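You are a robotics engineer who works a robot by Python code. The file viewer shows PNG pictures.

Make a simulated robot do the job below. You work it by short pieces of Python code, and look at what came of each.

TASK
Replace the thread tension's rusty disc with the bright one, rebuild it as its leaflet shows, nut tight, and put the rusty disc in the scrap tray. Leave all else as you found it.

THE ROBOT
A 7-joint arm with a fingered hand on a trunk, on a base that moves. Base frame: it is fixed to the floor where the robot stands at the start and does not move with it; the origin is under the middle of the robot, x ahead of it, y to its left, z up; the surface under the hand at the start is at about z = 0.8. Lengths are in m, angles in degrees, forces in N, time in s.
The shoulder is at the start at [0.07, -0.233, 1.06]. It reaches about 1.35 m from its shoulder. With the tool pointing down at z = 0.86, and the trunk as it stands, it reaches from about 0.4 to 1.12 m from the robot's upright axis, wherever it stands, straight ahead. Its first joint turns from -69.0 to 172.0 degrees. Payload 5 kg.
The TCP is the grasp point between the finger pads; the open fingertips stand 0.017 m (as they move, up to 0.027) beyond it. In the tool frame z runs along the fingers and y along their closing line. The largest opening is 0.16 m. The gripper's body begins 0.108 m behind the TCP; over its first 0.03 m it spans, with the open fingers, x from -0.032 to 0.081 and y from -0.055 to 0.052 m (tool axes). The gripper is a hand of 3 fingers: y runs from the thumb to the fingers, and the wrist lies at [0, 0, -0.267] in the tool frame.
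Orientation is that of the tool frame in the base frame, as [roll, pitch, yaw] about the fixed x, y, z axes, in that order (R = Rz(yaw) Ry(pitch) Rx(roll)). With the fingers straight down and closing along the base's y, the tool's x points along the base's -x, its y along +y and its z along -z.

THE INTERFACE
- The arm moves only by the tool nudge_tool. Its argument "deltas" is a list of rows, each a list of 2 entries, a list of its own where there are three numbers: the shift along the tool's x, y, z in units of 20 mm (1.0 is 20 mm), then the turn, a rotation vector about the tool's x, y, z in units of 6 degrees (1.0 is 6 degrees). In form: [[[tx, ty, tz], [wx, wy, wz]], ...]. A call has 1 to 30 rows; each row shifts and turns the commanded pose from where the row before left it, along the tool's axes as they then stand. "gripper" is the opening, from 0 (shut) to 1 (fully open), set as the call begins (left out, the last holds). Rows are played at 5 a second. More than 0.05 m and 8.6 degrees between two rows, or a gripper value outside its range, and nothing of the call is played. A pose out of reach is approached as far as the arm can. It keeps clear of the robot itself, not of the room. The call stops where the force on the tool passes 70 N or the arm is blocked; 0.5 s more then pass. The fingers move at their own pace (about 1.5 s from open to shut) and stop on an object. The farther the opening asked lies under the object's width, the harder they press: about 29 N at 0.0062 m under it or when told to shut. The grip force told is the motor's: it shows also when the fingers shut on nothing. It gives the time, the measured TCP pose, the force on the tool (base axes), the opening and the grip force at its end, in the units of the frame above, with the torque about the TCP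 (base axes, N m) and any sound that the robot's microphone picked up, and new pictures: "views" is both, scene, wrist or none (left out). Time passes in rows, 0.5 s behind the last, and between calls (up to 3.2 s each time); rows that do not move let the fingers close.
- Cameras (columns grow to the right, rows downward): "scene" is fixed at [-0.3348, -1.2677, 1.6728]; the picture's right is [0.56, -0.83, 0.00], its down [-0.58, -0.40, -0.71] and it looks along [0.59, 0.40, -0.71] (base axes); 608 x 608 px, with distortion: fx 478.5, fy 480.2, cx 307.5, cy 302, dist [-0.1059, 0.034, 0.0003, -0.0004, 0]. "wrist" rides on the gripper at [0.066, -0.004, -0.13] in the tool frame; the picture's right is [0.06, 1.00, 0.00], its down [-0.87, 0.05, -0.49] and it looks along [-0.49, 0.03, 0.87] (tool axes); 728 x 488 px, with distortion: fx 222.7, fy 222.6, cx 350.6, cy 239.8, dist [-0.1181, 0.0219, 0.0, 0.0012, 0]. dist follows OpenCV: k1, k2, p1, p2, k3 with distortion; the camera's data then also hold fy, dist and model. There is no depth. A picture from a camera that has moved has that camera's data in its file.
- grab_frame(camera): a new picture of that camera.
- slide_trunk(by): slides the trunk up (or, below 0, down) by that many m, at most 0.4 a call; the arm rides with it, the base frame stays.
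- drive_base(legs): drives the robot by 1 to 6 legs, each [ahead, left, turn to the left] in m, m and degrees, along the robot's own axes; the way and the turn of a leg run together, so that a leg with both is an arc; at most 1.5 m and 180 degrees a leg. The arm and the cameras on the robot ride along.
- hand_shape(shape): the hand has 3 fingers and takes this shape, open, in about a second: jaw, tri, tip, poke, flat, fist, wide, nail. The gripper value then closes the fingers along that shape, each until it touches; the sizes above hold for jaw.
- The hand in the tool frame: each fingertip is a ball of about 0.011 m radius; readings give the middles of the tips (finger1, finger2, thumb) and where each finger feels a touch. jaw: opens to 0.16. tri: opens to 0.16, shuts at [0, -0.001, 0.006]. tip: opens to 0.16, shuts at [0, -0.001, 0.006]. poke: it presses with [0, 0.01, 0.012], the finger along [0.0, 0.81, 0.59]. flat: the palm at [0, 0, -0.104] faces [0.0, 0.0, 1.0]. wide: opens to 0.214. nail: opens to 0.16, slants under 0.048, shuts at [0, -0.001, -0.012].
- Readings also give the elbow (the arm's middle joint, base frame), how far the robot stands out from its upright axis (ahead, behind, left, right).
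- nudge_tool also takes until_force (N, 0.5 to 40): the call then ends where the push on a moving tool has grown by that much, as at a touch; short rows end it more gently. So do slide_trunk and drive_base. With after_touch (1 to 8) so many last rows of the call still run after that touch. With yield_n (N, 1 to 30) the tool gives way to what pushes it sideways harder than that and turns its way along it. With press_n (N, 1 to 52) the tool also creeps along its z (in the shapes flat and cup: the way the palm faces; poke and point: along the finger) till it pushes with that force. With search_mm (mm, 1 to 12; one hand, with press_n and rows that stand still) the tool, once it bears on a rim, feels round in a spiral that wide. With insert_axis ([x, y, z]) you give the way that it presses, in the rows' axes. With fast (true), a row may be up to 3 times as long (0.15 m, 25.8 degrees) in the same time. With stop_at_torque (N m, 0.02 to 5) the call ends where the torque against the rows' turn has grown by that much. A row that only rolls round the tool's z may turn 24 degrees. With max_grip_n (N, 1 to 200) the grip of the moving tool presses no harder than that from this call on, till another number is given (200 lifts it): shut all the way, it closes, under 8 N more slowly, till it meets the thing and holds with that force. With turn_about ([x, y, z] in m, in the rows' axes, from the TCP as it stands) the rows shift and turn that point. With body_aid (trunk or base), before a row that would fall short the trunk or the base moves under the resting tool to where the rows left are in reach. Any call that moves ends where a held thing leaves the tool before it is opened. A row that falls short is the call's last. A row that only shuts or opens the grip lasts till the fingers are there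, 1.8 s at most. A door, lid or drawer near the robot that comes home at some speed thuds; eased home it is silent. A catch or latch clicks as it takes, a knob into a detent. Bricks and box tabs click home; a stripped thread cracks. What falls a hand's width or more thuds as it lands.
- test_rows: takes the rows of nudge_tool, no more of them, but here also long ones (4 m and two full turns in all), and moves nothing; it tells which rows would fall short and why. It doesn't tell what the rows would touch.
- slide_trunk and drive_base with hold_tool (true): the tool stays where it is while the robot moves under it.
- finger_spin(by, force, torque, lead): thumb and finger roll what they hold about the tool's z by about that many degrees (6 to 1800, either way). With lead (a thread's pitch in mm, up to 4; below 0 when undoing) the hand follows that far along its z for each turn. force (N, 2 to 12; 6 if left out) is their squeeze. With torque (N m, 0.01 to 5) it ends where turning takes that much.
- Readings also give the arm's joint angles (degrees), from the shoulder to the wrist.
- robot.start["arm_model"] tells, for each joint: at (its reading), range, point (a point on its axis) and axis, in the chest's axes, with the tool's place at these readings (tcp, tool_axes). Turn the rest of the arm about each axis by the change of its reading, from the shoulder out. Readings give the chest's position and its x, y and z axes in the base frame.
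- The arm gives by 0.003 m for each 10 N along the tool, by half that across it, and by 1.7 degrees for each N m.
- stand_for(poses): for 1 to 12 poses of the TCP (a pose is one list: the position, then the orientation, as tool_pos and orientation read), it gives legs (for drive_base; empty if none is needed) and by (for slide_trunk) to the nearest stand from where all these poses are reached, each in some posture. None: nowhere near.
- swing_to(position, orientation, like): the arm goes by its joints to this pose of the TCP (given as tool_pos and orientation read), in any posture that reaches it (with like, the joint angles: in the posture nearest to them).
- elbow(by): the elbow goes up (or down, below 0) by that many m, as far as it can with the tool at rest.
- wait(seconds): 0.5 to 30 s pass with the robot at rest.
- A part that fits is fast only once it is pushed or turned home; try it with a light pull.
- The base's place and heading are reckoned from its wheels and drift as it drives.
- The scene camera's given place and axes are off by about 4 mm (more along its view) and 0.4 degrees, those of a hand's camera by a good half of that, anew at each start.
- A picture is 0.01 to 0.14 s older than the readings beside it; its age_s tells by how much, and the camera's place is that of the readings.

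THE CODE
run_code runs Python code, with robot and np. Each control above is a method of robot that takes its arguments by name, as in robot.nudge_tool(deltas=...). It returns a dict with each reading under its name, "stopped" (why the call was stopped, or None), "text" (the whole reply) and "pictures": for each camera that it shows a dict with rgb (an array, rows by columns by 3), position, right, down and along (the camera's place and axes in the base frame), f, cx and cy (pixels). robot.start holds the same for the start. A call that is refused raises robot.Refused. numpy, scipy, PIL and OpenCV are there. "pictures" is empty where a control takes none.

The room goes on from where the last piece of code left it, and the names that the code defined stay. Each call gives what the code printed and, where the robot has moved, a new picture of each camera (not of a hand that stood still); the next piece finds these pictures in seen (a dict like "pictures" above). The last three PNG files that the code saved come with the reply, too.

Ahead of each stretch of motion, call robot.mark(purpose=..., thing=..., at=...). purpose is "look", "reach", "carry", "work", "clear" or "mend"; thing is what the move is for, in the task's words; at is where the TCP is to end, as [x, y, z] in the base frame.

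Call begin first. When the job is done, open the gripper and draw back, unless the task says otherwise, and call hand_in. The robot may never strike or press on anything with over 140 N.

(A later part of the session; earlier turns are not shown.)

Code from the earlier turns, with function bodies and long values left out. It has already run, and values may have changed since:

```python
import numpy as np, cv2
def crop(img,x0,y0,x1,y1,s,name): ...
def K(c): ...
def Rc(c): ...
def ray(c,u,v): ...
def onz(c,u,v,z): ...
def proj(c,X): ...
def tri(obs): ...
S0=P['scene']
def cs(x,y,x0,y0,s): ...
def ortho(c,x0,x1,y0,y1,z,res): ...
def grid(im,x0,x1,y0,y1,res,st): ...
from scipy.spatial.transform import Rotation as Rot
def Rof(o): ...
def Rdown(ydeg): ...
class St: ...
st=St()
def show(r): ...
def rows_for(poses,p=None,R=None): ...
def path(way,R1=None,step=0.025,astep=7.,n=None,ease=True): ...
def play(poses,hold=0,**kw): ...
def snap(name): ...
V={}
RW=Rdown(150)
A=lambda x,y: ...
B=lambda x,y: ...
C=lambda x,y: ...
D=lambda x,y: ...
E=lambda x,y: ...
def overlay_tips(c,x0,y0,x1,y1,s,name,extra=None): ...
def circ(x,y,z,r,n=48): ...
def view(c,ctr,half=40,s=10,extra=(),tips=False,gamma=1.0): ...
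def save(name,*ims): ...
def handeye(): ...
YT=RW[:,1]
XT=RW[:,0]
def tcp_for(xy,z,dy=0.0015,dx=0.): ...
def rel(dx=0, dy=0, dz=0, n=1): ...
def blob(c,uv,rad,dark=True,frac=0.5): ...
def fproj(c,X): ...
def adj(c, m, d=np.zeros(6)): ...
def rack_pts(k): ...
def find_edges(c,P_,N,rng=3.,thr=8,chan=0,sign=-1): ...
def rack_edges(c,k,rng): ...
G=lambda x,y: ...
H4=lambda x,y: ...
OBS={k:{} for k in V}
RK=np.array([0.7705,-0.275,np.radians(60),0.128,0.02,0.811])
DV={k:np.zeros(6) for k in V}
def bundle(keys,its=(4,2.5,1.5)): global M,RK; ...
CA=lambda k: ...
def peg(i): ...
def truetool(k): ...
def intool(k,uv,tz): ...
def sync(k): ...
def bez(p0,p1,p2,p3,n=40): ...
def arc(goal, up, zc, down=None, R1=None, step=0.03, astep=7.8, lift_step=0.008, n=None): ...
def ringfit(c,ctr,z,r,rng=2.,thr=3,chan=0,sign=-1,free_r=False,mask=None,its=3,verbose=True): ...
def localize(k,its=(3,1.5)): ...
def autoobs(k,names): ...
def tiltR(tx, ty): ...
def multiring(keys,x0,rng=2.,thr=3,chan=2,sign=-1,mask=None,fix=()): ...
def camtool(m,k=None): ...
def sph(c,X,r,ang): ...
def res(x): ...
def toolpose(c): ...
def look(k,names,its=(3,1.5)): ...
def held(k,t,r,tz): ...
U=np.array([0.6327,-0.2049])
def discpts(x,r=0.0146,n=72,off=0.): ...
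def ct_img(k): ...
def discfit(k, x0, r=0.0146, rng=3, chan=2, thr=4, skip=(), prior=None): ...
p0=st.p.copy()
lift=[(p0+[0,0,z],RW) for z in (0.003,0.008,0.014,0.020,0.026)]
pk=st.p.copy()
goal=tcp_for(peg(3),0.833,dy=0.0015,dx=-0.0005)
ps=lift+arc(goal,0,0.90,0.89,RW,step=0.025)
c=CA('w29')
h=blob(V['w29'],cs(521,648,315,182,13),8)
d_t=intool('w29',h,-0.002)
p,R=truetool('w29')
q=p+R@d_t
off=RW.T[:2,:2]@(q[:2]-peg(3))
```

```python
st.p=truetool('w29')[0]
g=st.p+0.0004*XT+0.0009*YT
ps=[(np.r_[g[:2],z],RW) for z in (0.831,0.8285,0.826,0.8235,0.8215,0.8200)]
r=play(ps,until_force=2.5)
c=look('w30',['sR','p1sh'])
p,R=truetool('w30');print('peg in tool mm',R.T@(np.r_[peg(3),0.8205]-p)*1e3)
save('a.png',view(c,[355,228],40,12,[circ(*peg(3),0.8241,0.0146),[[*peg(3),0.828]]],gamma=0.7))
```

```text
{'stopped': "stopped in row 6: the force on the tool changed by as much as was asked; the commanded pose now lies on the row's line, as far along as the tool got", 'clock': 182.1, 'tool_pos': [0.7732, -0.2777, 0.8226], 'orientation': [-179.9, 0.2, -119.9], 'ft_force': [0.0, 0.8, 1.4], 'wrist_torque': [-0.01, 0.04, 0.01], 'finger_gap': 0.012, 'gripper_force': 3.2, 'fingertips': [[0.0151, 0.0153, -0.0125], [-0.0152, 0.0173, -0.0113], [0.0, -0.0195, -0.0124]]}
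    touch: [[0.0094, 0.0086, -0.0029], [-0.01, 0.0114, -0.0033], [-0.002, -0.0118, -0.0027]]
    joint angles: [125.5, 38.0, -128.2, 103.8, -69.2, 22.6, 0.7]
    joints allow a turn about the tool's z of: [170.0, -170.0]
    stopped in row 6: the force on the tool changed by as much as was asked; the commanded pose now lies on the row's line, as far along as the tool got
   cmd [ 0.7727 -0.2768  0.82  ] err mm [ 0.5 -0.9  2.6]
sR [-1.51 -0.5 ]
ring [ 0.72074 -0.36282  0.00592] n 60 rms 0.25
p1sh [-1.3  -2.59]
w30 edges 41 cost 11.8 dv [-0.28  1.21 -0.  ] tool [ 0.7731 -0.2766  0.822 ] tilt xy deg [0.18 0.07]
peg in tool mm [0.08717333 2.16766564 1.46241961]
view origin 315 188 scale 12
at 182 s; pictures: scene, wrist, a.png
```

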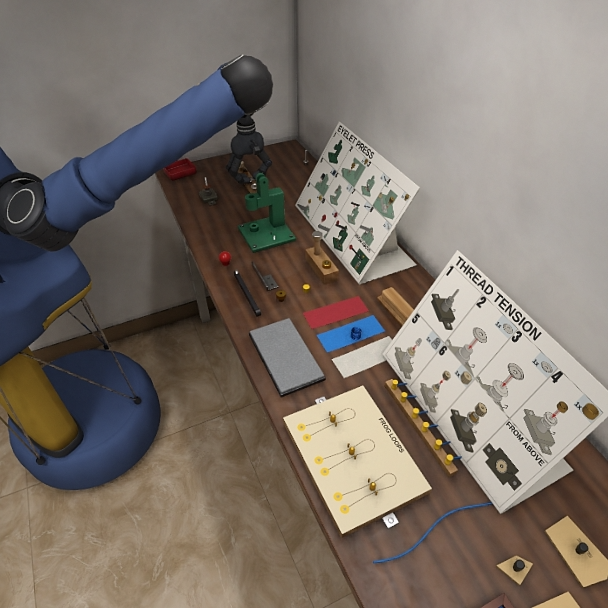

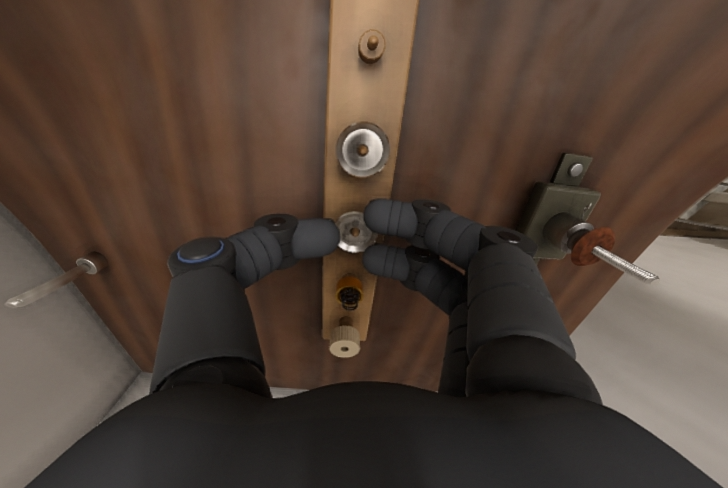

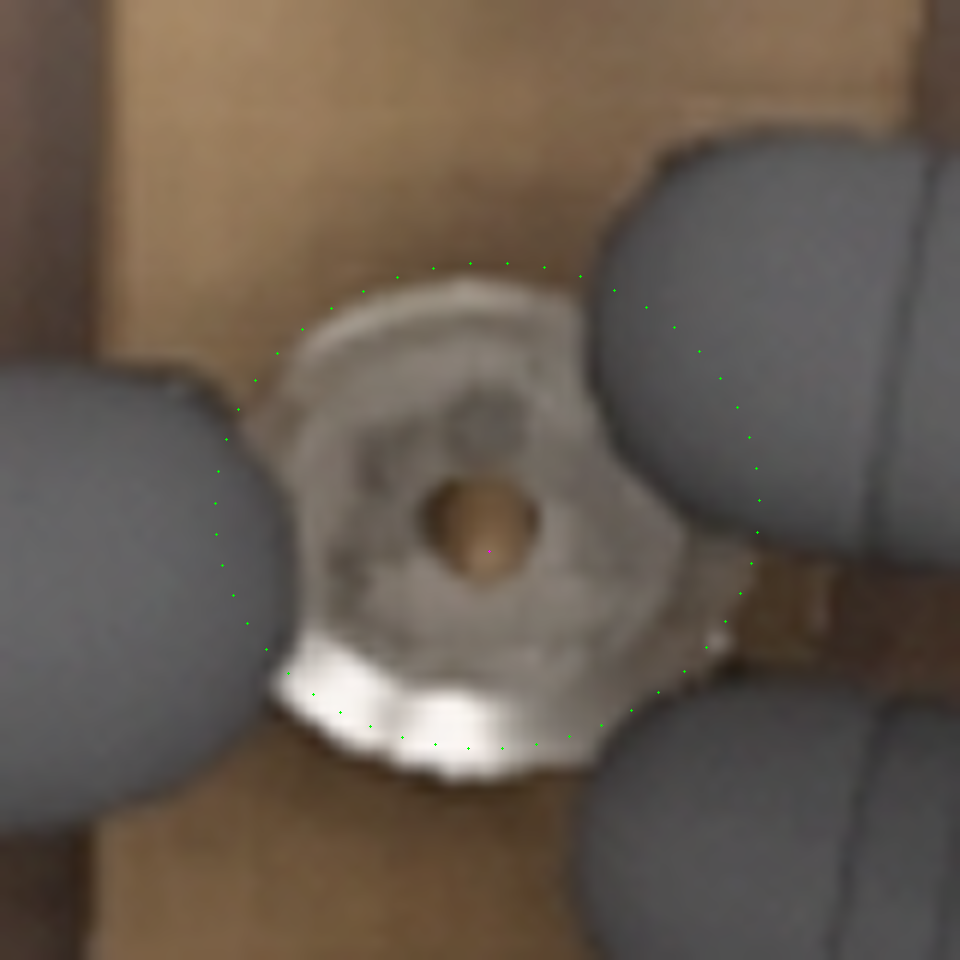

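```python
st.p=truetool('w30')[0]
robot.mark(purpose='clear',thing='the good disc on its peg',at=list(st.p+[0,0,0.02]))
r=play([(st.p.copy(),st.R)]*3+[(st.p+[0,0,z],st.R) for z in (0.004,0.012,0.022)],gripper=0.21)
c=look('w31',['sR','p1sh'])
goal=tcp_for(U,0.853,dy=0.002,dx=-0.0005)
robot.mark(purpose='reach',thing='the rusty disc',at=list(goal-[0,0,0.012]))
r=play(arc(goal,0,0.915,0.925,RW),hold=1)
c=look('w32',['sR'])
p,R=truetool('w32');print('rim bottom in tool mm',R.T@(np.r_[U,0.8437]-p)*1e3)
save('a.png',view(CA('w31'),[*peg(3),0.824],45,8,[circ(*peg(3),0.8241,0.0146)],gamma=0.7),view(c,[352,220],45,8,[circ(*U,0.8445,0.0146)],gamma=0.7))
```

```text
{'stopped': None, 'clock': 184.8, 'tool_pos': [0.7715, -0.2784, 0.8422], 'orientation': [-179.9, 0.2, -119.9], 'ft_force': [-0.3, 0.1, -1.4], 'wrist_torque': [0.01, 0.03, -0.03], 'finger_gap': 0.032, 'gripper_force': 0.0, 'fingertips': [[0.015, 0.0261, -0.0112], [-0.0142, 0.0278, -0.0109], [-0.0004, -0.0289, -0.0127]]}
    joint angles: [126.7, 38.0, -127.6, 103.4, -70.6, 24.0, 0.1]
    joints allow a turn about the tool's z of: [170.0, -170.0]
   cmd [ 0.7731 -0.2766  0.844 ] err mm [-1.6 -1.8 -1.8]
sR [-0.62 -0.73]
ring [ 0.71977 -0.36225  0.00585] n 60 rms 0.27
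p1sh [ 0.83 -2.01]
w31 edges 63 cost 13.6 dv [0.57 0.83 0.48] tool [ 0.773  -0.2773  0.843 ] tilt xy deg [0.21 0.12]
{'stopped': None, 'clock': 187.1, 'tool_pos': [0.6329, -0.2078, 0.8522], 'orientation': [-179.9, 0.2, -119.9], 'ft_force': [-0.4, 0.4, -0.1], 'wrist_torque': [0.01, -0.02, -0.01], 'finger_gap': 0.0321, 'gripper_force': 0.0, 'fingertips': [[0.015, 0.0261, -0.0112], [-0.0142, 0.0278, -0.0109], [-0.0004, -0.0289, -0.0127]]}
    joint angles: [129.8, 40.2, -121.5, 123.6, -70.4, 21.9, 18.9]
    joints allow a turn about the tool's z of: [150.0, -190.0]
   cmd [ 0.6342 -0.2063  0.853 ] err mm [-1.3 -1.5 -0.8]
sR [ 1.13 -0.25]
w32 edges 53 cost 7.0 dv [ 0.55 -0.44  1.25] tool [ 0.6328 -0.2064  0.8524] tilt xy deg [0.27 0.06]
rim bottom in tool mm [-1.27321533  0.86957437  8.65291639]
view origin 310 173 scale 8
view origin 307 175 scale 8
at 187 s; pictures: scene, wrist, a.png
```

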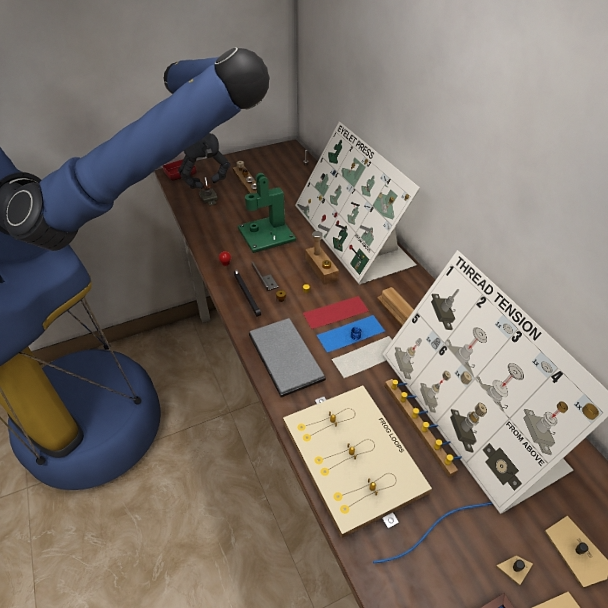

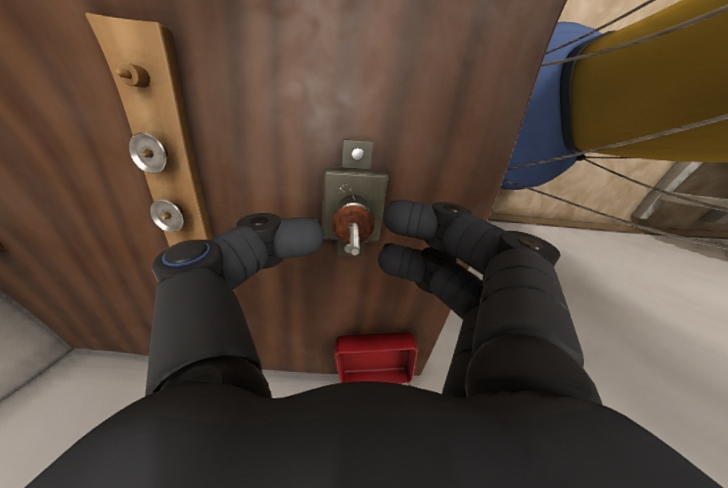

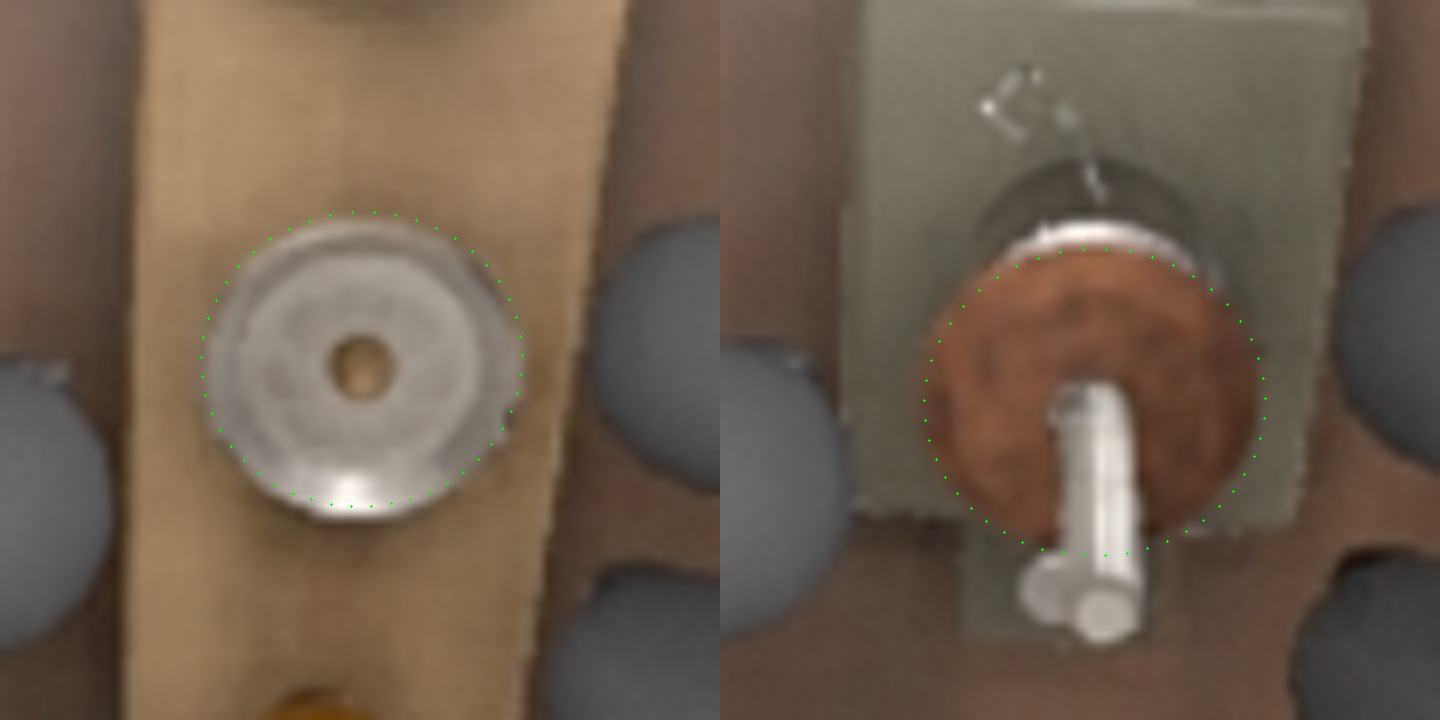

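```python
st.p=truetool('w32')[0]
g=tcp_for(U,0.8412,dy=0.0015,dx=-0.0006)
r=play(path([g],step=0.005),hold=1)
c=look('w33',['sR'])
p,R=truetool('w33');q=R.T@(np.r_[U,0.8437]-p)*1e3;print('rim bottom in tool mm',q)
if -4.2<q[2]<-2.0:
    r=play([],hold=1,gripper=0.0,max_grip_n=5)
    c=look('w34',['sR'])
save('a.png',view(CA('w33'),[352,228],45,8,[circ(*U,0.8445,0.0146)],gamma=0.7),view(c,[352,228],45,8,[circ(*U,0.8445,0.0146)],gamma=0.7))
```

```text
{'stopped': None, 'clock': 187.9, 'tool_pos': [0.6329, -0.2063, 0.8407], 'orientation': [-180.0, 0.1, -119.9], 'ft_force': [-1.1, -0.5, -0.2], 'wrist_torque': [0.0, 0.0, 0.0], 'finger_gap': 0.0321, 'gripper_force': 0.3, 'fingertips': [[0.015, 0.0261, -0.0112], [-0.0142, 0.0278, -0.0109], [-0.0004, -0.0289, -0.0127]]}
    joint angles: [128.7, 40.1, -121.6, 123.6, -70.0, 20.8, 19.0]
    joints allow a turn about the tool's z of: [150.0, -190.0]
   cmd [ 0.6337 -0.2062  0.8412] err mm [-0.8 -0.1 -0.5]
sR [ 0.45 -1.36]
w33 edges 46 cost 5.2 dv [ 0.69  0.6  -0.02] tool [ 0.6341 -0.2055  0.8406] tilt xy deg [0.14 0.05]
rim bottom in tool mm [ 0.13946519  1.52990695 -3.14789928]
{'stopped': None, 'clock': 189.4, 'tool_pos': [0.633, -0.2064, 0.8419], 'orientation': [-179.9, 0.2, -119.9], 'ft_force': [-4.8, 1.0, 2.2], 'wrist_torque': [-0.03, 0.0, 0.0], 'finger_gap': 0.0098, 'gripper_force': 3.7, 'fingertips': [[0.0157, 0.0117, -0.0103], [-0.0154, 0.0152, -0.0117], [0.0002, -0.0215, -0.0126]]}
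    mean force: [-0.77, 0.51, 0.41]
    touch: [[0.0092, 0.0075, -0.0031], [-0.0097, 0.0101, -0.0027], [-0.0011, -0.013, -0.0037]]
    joint angles: [128.8, 40.1, -121.6, 123.7, -70.0, 20.9, 19.1]
    joints allow a turn about the tool's z of: [150.0, -190.0]
   cmd [ 0.6337 -0.2062  0.8412] err mm [-0.7 -0.2  0.7]
sR [-0.91  0.45]
w34 edges 48 cost 4.8 dv [-0.66 -0.03 -0.22] tool [ 0.6333 -0.2056  0.8416] tilt xy deg [0.13 0.05]
view origin 307 183 scale 8
view origin 307 183 scale 8
at 189 s; pictures: scene, wrist, a.png
```

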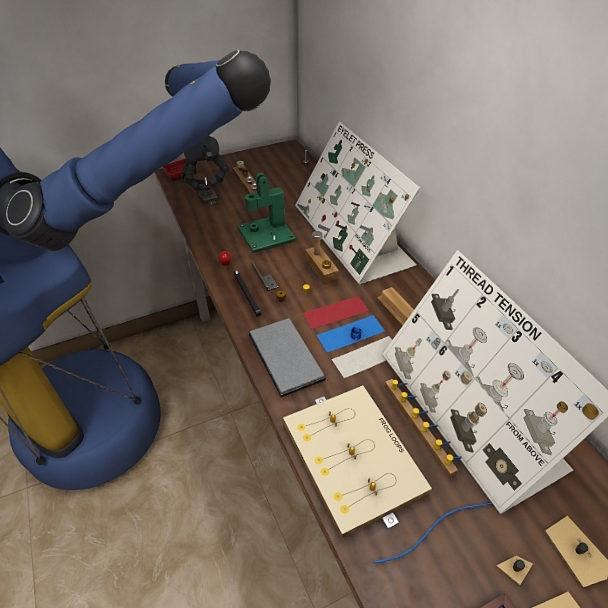

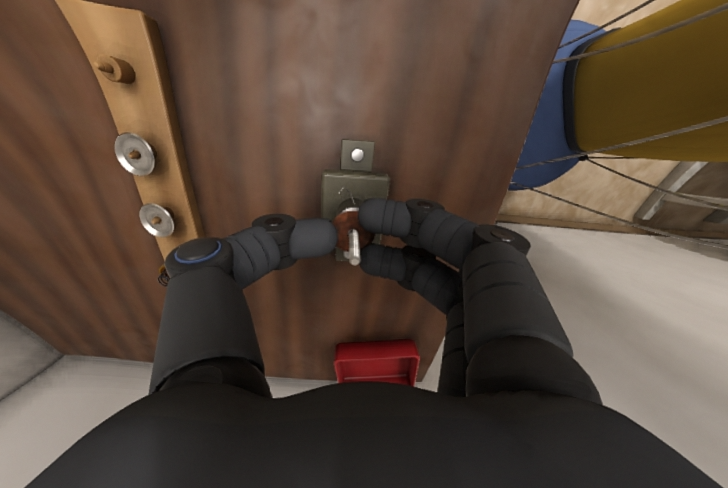

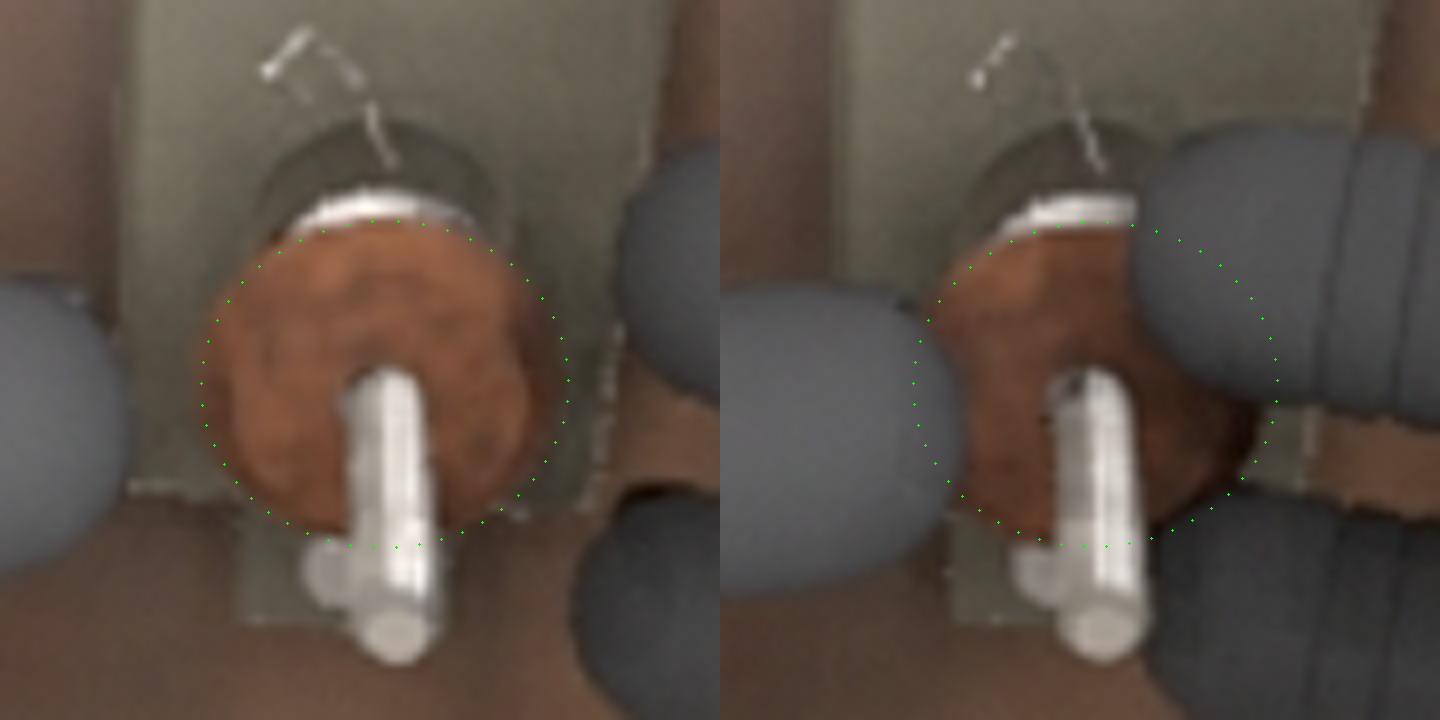

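```python
robot.mark(purpose='carry',thing='the rusty disc, to the scrap tray',at=[0.70,0.02,0.835])
p0=st.p+0.0018*YT
r=play([(p0+[0,0,z],st.R) for z in (0.001,0.003,0.006,0.010)],hold=3)
c=look('w35',['sR'])
p,R=truetool('w35');print('stud in tool mm',R.T@(np.r_[U,p[2]+0.002]-p)*1e3)
save('a.png',view(c,[352,228],45,10,gamma=0.7))
save('b.png',view(CA('w1'),[368,312],45,8),view(CA('w0'),[577,145],72,5))
```

```text
{'stopped': None, 'clock': 191.0, 'tool_pos': [0.633, -0.2053, 0.8521], 'orientation': [-179.9, 0.2, -119.9], 'ft_force': [-1.2, 0.1, -0.7], 'wrist_torque': [0.02, -0.04, 0.0], 'finger_gap': 0.0085, 'gripper_force': 3.3, 'fingertips': [[0.0157, 0.0117, -0.0103], [-0.0154, 0.0152, -0.0117], [-0.0002, -0.02, -0.0128]]}
    mean force: [-0.92, -0.37, 0.17]
    touch: [[0.0097, 0.0076, -0.0033], [-0.0116, 0.0084, -0.0031], [-0.0003, -0.0131, -0.0043]]
    joint angles: [129.8, 40.0, -121.7, 123.6, -70.0, 21.8, 19.1]
    joints allow a turn about the tool's z of: [150.0, -190.0]
   cmd [ 0.6321 -0.2053  0.8512] err mm [ 0.9 -0.   0.9]
sR [ 0.71 -1.08]
w35 edges 54 cost 3.9 dv [0.71 0.29 0.2 ] tool [ 0.633  -0.205   0.8511] tilt xy deg [0.19 0.03]
stud in tool mm [ 0.00589975  0.30307318 -2.0008241 ]
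view origin 307 183 scale 10
view origin 323 267 scale 8
view origin 505 73 scale 5
at 191 s; pictures: scene, wrist, a.png, b.png
```

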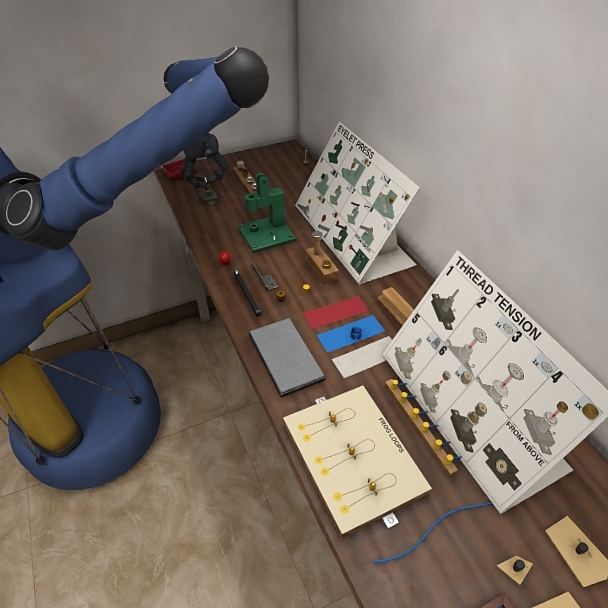

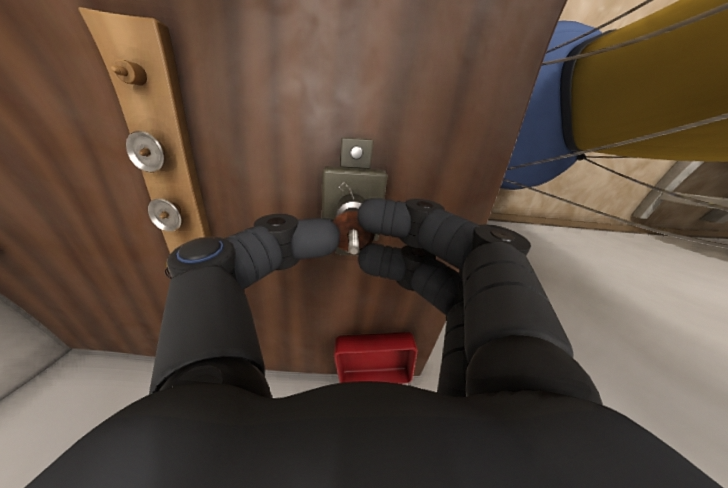

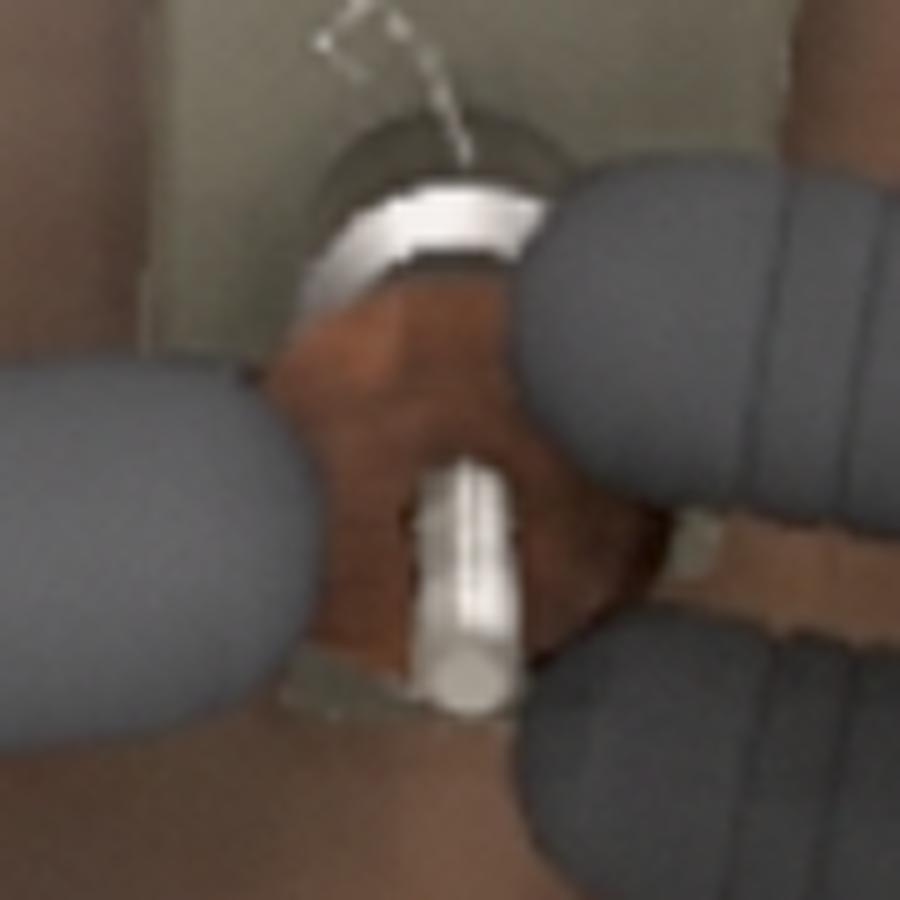

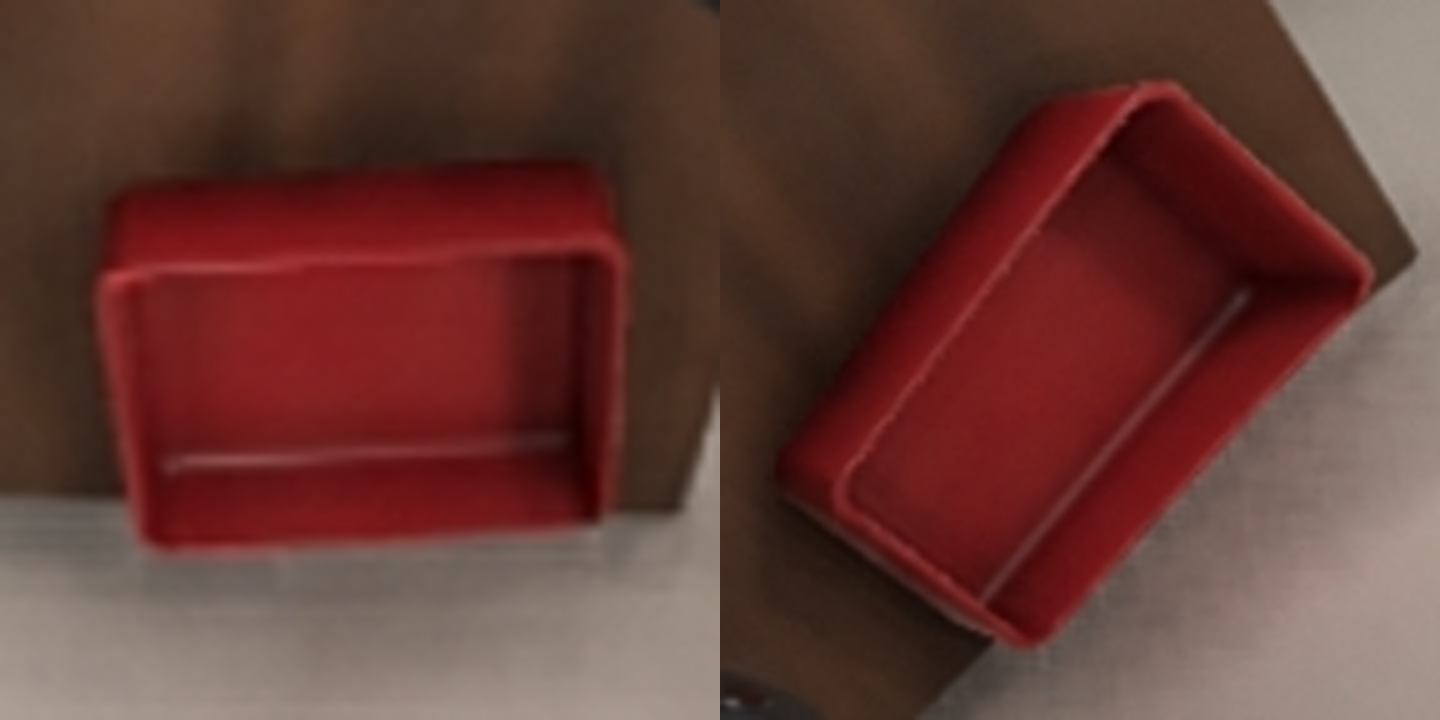

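```python
a=lambda x,y:cs(x,y,323,267,8);b=lambda x,y:cs(x-720,y,505,73,5)
TC=[]
for p1,p0_ in [((103,275),(835,497)),((622,245),(1160,83)),((608,522),(1372,277)),((145,552),(1035,648))]:
    X,e=tri([(CA('w1'),*a(*p1)),(CA('w0'),*b(*p0_))]);TC.append(X);print(np.round(X,4),e)
TC=np.array(TC);TR=TC.mean(0);print('centre',TR,np.linalg.norm(TC[0]-TC[1]),np.linalg.norm(TC[1]-TC[2]))
X,e=tri([(CA('w1'),*a(682,512)),(CA('w0'),*b(1418,255))]);print('table corner',X,e,'along rack from tray centre',(X-TR)@-XT)
# room corner (vertical line) from the wrist and scene pictures
def hray(c,u,v):
    o,d=ray(c,u,v);return o[:2],d[:2]/np.linalg.norm(d[:2])
A_=np.zeros((2,2));b_=np.zeros(2)
for o,d in (hray(S0,297,60),hray(CA('w0'),369,376)):
    Mx=np.eye(2)-np.outer(d,d);A_+=Mx;b_+=Mx@o
rc=np.linalg.solve(A_,b_);print('room corner',rc,'along rack from tray centre',(rc-TR[:2])@-XT[:2])
print('far table corner',onz(CA('w0'),369,366,0.80))
```

```text
[ 0.7296 -0.0552  0.8244] [array([0.1, 0.5]), array([-0.7, -0.2])]
[ 0.641  -0.0161  0.823 ] [array([0.1, 0.4]), array([-0.8, -0. ])]
[0.6706 0.0544 0.8249] [array([-0.1, -0.2]), array([0.5, 0. ])]
[0.7591 0.0154 0.8276] [array([0. , 0.1]), array([-0.2, -0.1])]
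centre [ 7.00065281e-01 -3.94177235e-04  8.24987215e-01] 0.09681067863428428 0.07647441477461123
table corner [0.6625147  0.09902599 0.79561854] [array([0.1, 0.3]), array([-0.7, -0. ])] along rack from tray centre 0.06732510267223578
room corner [ 1.18368788 -0.18887602] along rack from tray centre 0.07858123558709457
far table corner [ 1.14640124 -0.19271783  0.8       ]
at 191 s; pictures: none, as the robot has not moved
```

```python
st.p=truetool('w35')[0]
p0=st.p+0.0003*YT;pk=st.p.copy()
lift=[(p0+[0,0,z],RW) for z in (0.004,0.011,0.019,0.027,0.035)]
st.p=lift[-1][0]
RT=RW@Rot.from_rotvec([0,np.radians(-6),0]).as_matrix()
print('tool z',RT[:,2],'along XT',RT[:,2]@XT)
goal=np.r_[TR[:2],0.831]+0.008*XT
ps=lift+arc(goal,0,0.895,0.885,RT,step=0.028)
st.p=pk
print(robot.test_rows(deltas=rows_for(ps))['text'])
assert RT[:,2]@XT<0
robot.mark(purpose='carry',thing='the rusty disc, to the scrap tray',at=list(goal))
r=play(ps,hold=1)
snap('w36')
```

```text
tool z [ 0.05226423  0.0905243  -0.9945219 ] along XT -0.10452846326765347
every row is in reach
fingertips at the last pose, as now bent (base frame): [[0.676, -0.016, 0.841], [0.688, 0.012, 0.845], [0.711, -0.019, 0.844]]
{'stopped': None, 'clock': 194.6, 'tool_pos': [0.6941, -0.009, 0.832], 'orientation': [-179.9, 6.1, -120.0], 'ft_force': [0.3, -0.6, -0.6], 'wrist_torque': [0.01, 0.01, 0.0], 'finger_gap': 0.0085, 'gripper_force': 3.3, 'fingertips': [[0.0157, 0.0117, -0.0103], [-0.0154, 0.0152, -0.0117], [-0.0002, -0.02, -0.0128]]}
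    touch: [[0.009, 0.0076, -0.0025], [-0.0112, 0.0097, -0.0031], [-0.0005, -0.0126, -0.0042]]
    joint angles: [121.7, 23.6, -114.7, 113.2, -62.9, 18.9, 29.5]
    joints allow a turn about the tool's z of: [140.0, -210.0]
   cmd [ 0.6961 -0.0073  0.831 ] err mm [-2.  -1.7  1. ]
at 195 s; pictures: scene, wrist
```

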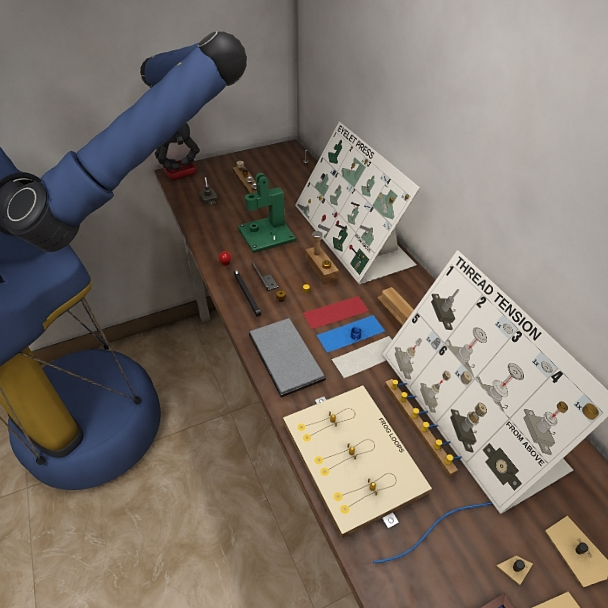

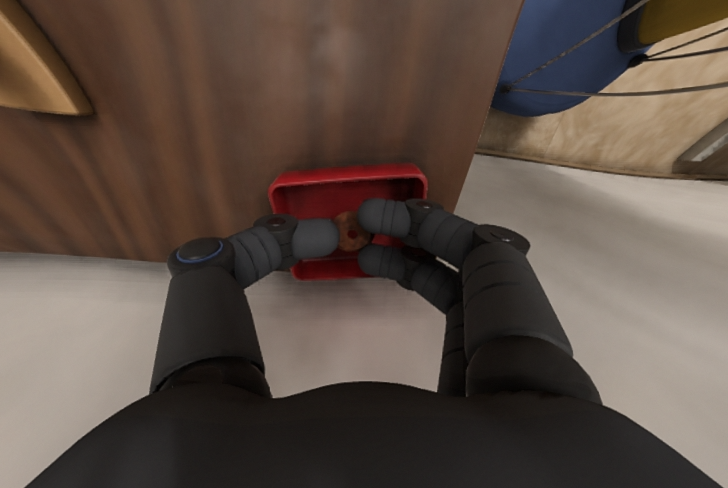

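```python
robot.mark(purpose='clear',thing='the rusty disc in the scrap tray',at=list(st.p+[0,0,0.02]))
r=play([(st.p.copy(),st.R)]*3+[(st.p+[0,0,z],st.R) for z in (0.005,0.016,0.03)],gripper=0.21)
snap('w37')
goal=tcp_for(peg(2),0.8325,dy=0.0015,dx=-0.0005)
robot.mark(purpose='reach',thing='the bright disc',at=list(goal-[0,0,0.0115]))
r=play(arc(goal,0,0.895,0.90,RW,step=0.04),hold=1)
c=look('w38',['p1sh'])
x=ringfit(c,peg(2),0.8243,0.0146,chan=2,free_r=True,rng=3)
p,R=truetool('w38');print('rim in tool mm',R.T@(np.r_[x[:2],0.8243]-p)*1e3)
save('a.png',view(V['w37'],[352,205],70,5,gamma=0.6),view(c,[352,220],35,10,[circ(*x[:2],0.8243,0.0146)],gamma=0.7))
```

```text
{'stopped': None, 'clock': 197.3, 'tool_pos': [0.695, -0.0076, 0.8618], 'orientation': [-179.8, 6.3, -119.9], 'ft_force': [-1.7, 0.0, 0.2], 'wrist_torque': [-0.01, -0.04, -0.02], 'finger_gap': 0.0314, 'gripper_force': 0.1, 'fingertips': [[0.0145, 0.0279, -0.0114], [-0.0151, 0.0264, -0.0107], [0.0002, -0.029, -0.0129]]}
    joint angles: [123.7, 23.8, -114.0, 112.8, -63.5, 21.2, 29.2]
    joints allow a turn about the tool's z of: [140.0, -210.0]
   cmd [ 0.6961 -0.0073  0.861 ] err mm [-1.1 -0.3  0.8]
{'stopped': None, 'clock': 200.1, 'tool_pos': [0.7455, -0.3187, 0.8328], 'orientation': [180.0, 0.1, -120.0], 'ft_force': [0.7, -0.3, -1.1], 'wrist_torque': [-0.04, -0.01, 0.0], 'finger_gap': 0.0314, 'gripper_force': 0.1, 'fingertips': [[0.0145, 0.0279, -0.0114], [-0.0151, 0.0264, -0.0107], [0.0002, -0.029, -0.0129]]}
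    joint angles: [128.3, 42.4, -129.6, 106.8, -70.9, 22.5, -1.4]
    joints allow a turn about the tool's z of: [170.0, -170.0]
   cmd [ 0.7467 -0.3198  0.8325] err mm [-1.2  1.1  0.3]
ring [ 0.71997 -0.36119  0.00586] n 60 rms 0.26
p1sh [1.22 0.02]
w38 edges 53 cost 3.5 dv [ 0.37 -0.27  0.33] tool [ 0.7467 -0.3186  0.833 ] tilt xy deg [0.01 0.05]
ring [ 0.7458  -0.31856  0.01459] n 60 rms 0.43
rim in tool mm [0.48897599 0.81418013 8.67091395]
view origin 282 135 scale 5
view origin 317 185 scale 10
at 200 s; pictures: scene, wrist, a.png
```

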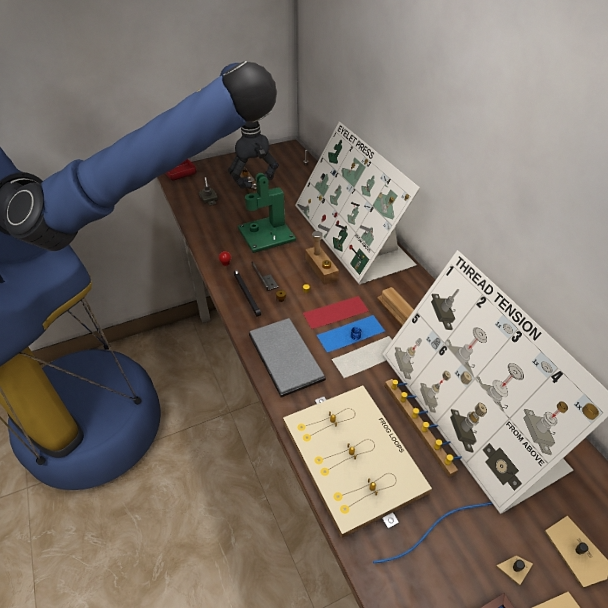

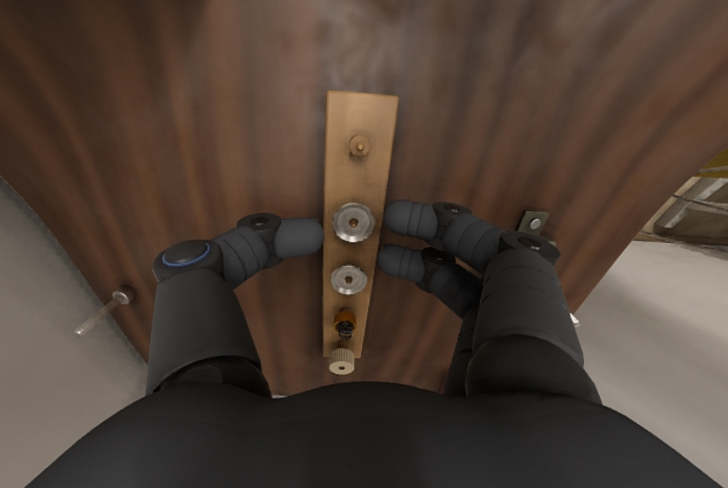

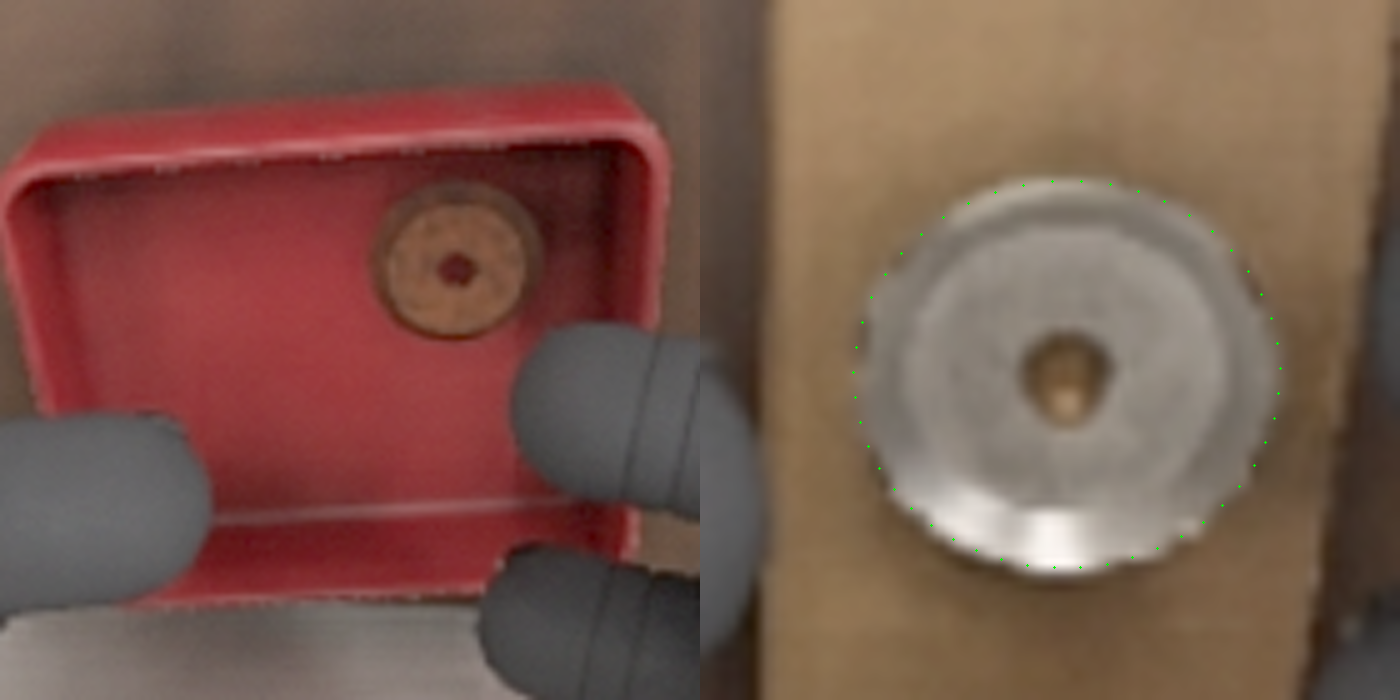

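```python
st.p=truetool('w38')[0]
g=tcp_for(x[:2],0.8212,dy=0.0015,dx=-0.0004)
r=play(path([g],step=0.005),hold=1)
c=look('w39',['p1sh'])
p,R=truetool('w39');q=R.T@(np.r_[x[:2],0.8243]-p)*1e3;print('rim top in tool mm',q)
if -4.5<q[2]<-2.3:
    r=play([],hold=1,gripper=0.0,max_grip_n=4)
    c=look('w40',['p1sh'])
save('a.png',view(CA('w39'),[352,228],45,8,[circ(*x[:2],0.8243,0.0146)],gamma=0.7),view(c,[352,228],45,8,[circ(*x[:2],0.8243,0.0146)],gamma=0.7))
```

```text
{'stopped': None, 'clock': 201.3, 'tool_pos': [0.7481, -0.3211, 0.8198], 'orientation': [180.0, 0.1, -120.0], 'ft_force': [0.0, 0.4, 1.0], 'wrist_torque': [-0.02, 0.04, 0.02], 'finger_gap': 0.0314, 'gripper_force': 0.1, 'fingertips': [[0.0145, 0.0279, -0.0114], [-0.0151, 0.0264, -0.0107], [0.0002, -0.029, -0.0129]]}
    joint angles: [127.8, 42.4, -130.5, 106.8, -69.7, 21.7, -1.3]
    joints allow a turn about the tool's z of: [170.0, -170.0]
   cmd [ 0.7469 -0.3197  0.8212] err mm [ 1.2 -1.4 -1.4]
ring [ 0.72064 -0.36159  0.00606] n 59 rms 0.18
p1sh [-0.07 -0.09]
w39 edges 58 cost 4.9 dv [-0.22  0.22 -0.13] tool [ 0.748  -0.3205  0.82  ] tilt xy deg [0.04 0.01]
rim top in tool mm [-0.63404863  2.88467208 -4.2948581 ]
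{'stopped': None, 'clock': 202.7, 'tool_pos': [0.7475, -0.3212, 0.8214], 'orientation': [180.0, 0.1, -120.0], 'ft_force': [-0.5, 0.1, 1.7], 'wrist_torque': [0.01, 0.01, -0.01], 'finger_gap': 0.0132, 'gripper_force': 3.8, 'fingertips': [[0.0151, 0.0151, -0.0111], [-0.0148, 0.0167, -0.0113], [0.0, -0.02, -0.0145]]}
    mean force: [-0.67, 0.19, 0.72]
    touch: [[0.009, 0.008, -0.0043], [-0.01, 0.0115, -0.0049], [-0.0011, -0.0123, -0.0034]]
    joint angles: [127.8, 42.4, -130.4, 106.8, -69.7, 21.7, -1.3]
    joints allow a turn about the tool's z of: [170.0, -170.0]
   cmd [ 0.7469 -0.3197  0.8212] err mm [ 0.6 -1.5  0.2]
ring [ 0.7212  -0.3613   0.00596] n 60 rms 0.16
p1sh [-0.75  0.86]
w40 edges 59 cost 7.8 dv [-0.68 -0.19  0.33] tool [ 0.7477 -0.3204  0.8202] tilt xy deg [0.23 0.06]
view origin 307 183 scale 8
view origin 307 183 scale 8
at 203 s; pictures: scene, wrist, a.png
```

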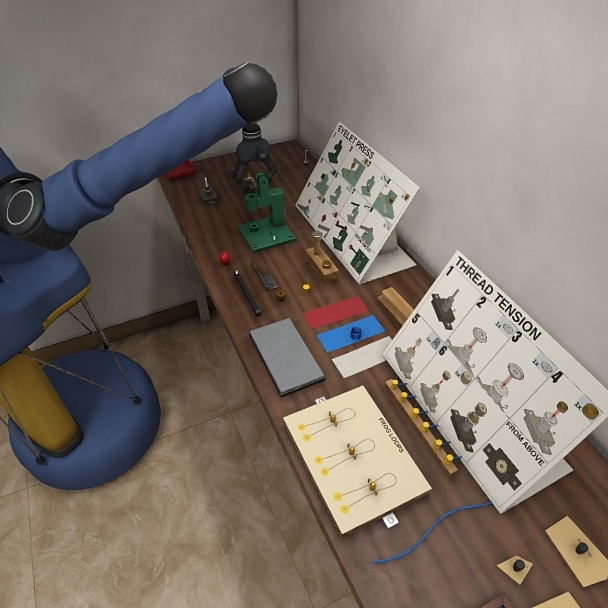

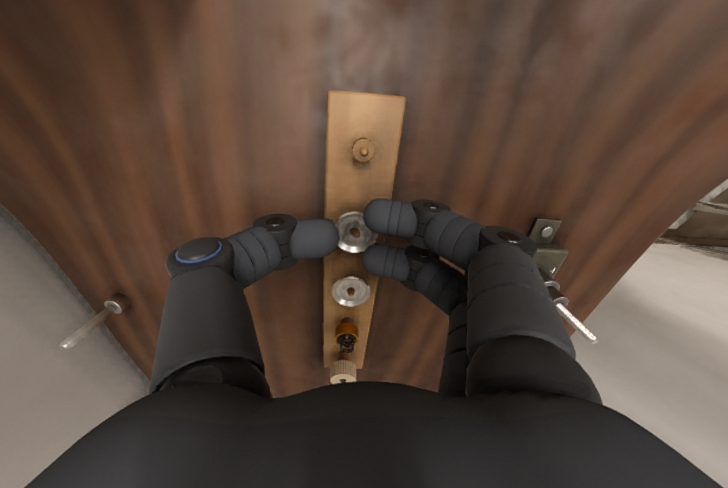

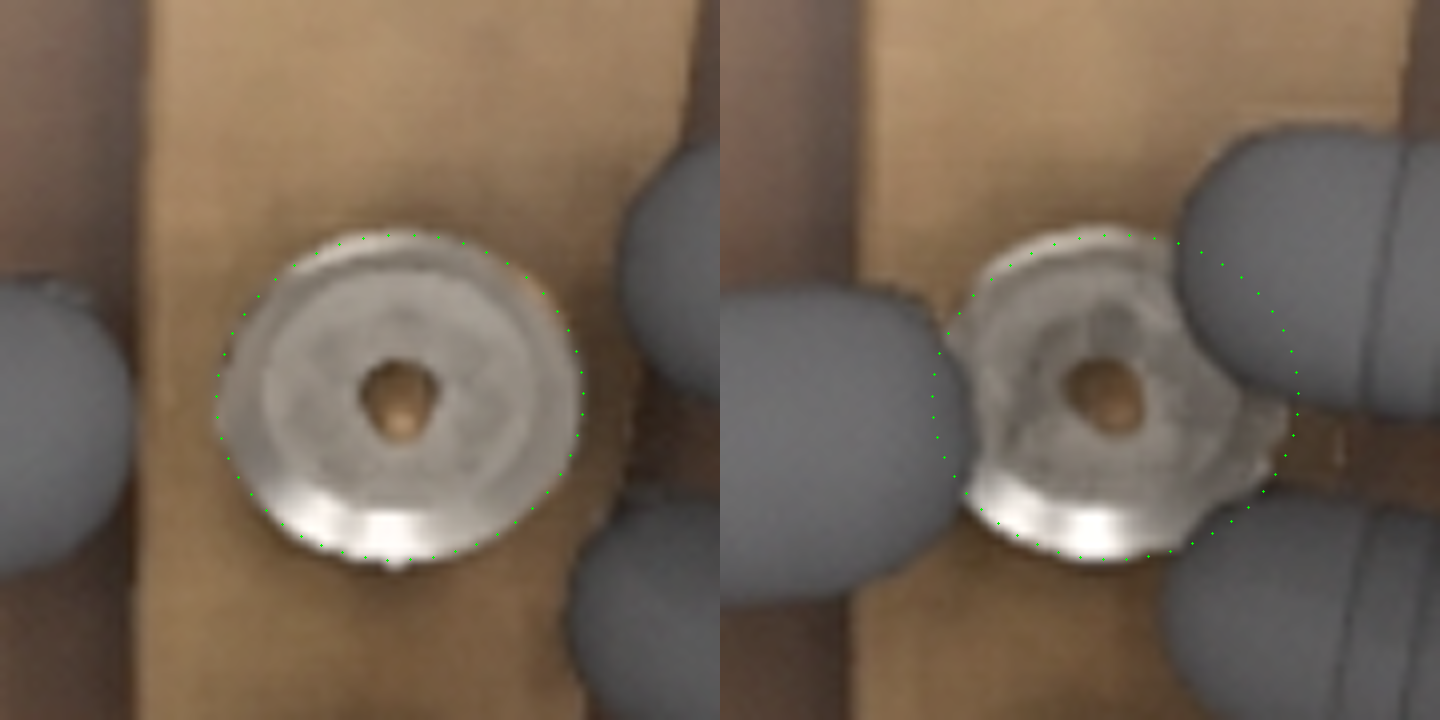

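```python
EE=np.array([np.cos(RK[2]),np.sin(RK[2]),0]);NN=np.array([np.sin(RK[2]),-np.cos(RK[2]),0]);RO=np.r_[RK[:2],0]
def W(e,n,z): return RO+e*EE+n*NN+[0,0,z]
def toRack(p): d=np.asarray(p)-RO;return np.array([d@EE,d@NN,d[2]])
RR=Rdown(np.degrees(RK[2])+90)
st.p=truetool('w40')[0]
goal=W(-0.075,-0.0385,0.8165)-0.0015*RR[:,1]+0.0003*RR[:,0]
robot.mark(purpose='carry',thing='the bright disc, beside the rack to be turned over',at=list(goal-[0,0,0.005]))
ps=arc(goal,0.012,0.838,0.842,RR,step=0.012,lift_step=0.004)
r=play(ps,hold=1)
c=look('w41',['p1sh'])
p,R=truetool('w41');print('tool in rack frame',toRack(p))
save('a.png',view(c,[335,228],70,7,gamma=0.7))
```

```text
{'stopped': None, 'clock': 205.0, 'tool_pos': [0.7001, -0.322, 0.8159], 'orientation': [-179.9, 0.2, -120.6], 'ft_force': [0.0, 0.1, -0.1], 'wrist_torque': [-0.03, 0.05, 0.01], 'finger_gap': 0.0122, 'gripper_force': 4.1, 'fingertips': [[0.0151, 0.0151, -0.0111], [-0.0148, 0.0167, -0.0113], [0.0009, -0.0197, -0.0134]]}
    touch: [[0.0098, 0.0088, -0.0025], [-0.0089, 0.0104, -0.0031], [-0.0004, -0.0131, -0.0035]]
    joint angles: [129.2, 45.8, -130.0, 113.8, -70.3, 19.6, 2.7]
    joints allow a turn about the tool's z of: [170.0, -170.0]
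   cmd [ 0.701  -0.3215  0.8165] err mm [-0.9 -0.5 -0.6]
ring [ 0.72048 -0.36256  0.00599] n 59 rms 0.3
p1sh [-0.76 -1.6 ]
w41 edges 68 cost 11.2 dv [ 0.39  1.24 -0.99] tool [ 0.7004 -0.3215  0.8154] tilt xy deg [0.19 0.02]
tool in rack frame [-0.07555482 -0.03752211  0.81543714]
view origin 265 158 scale 7
at 205 s; pictures: scene, wrist, a.png
```

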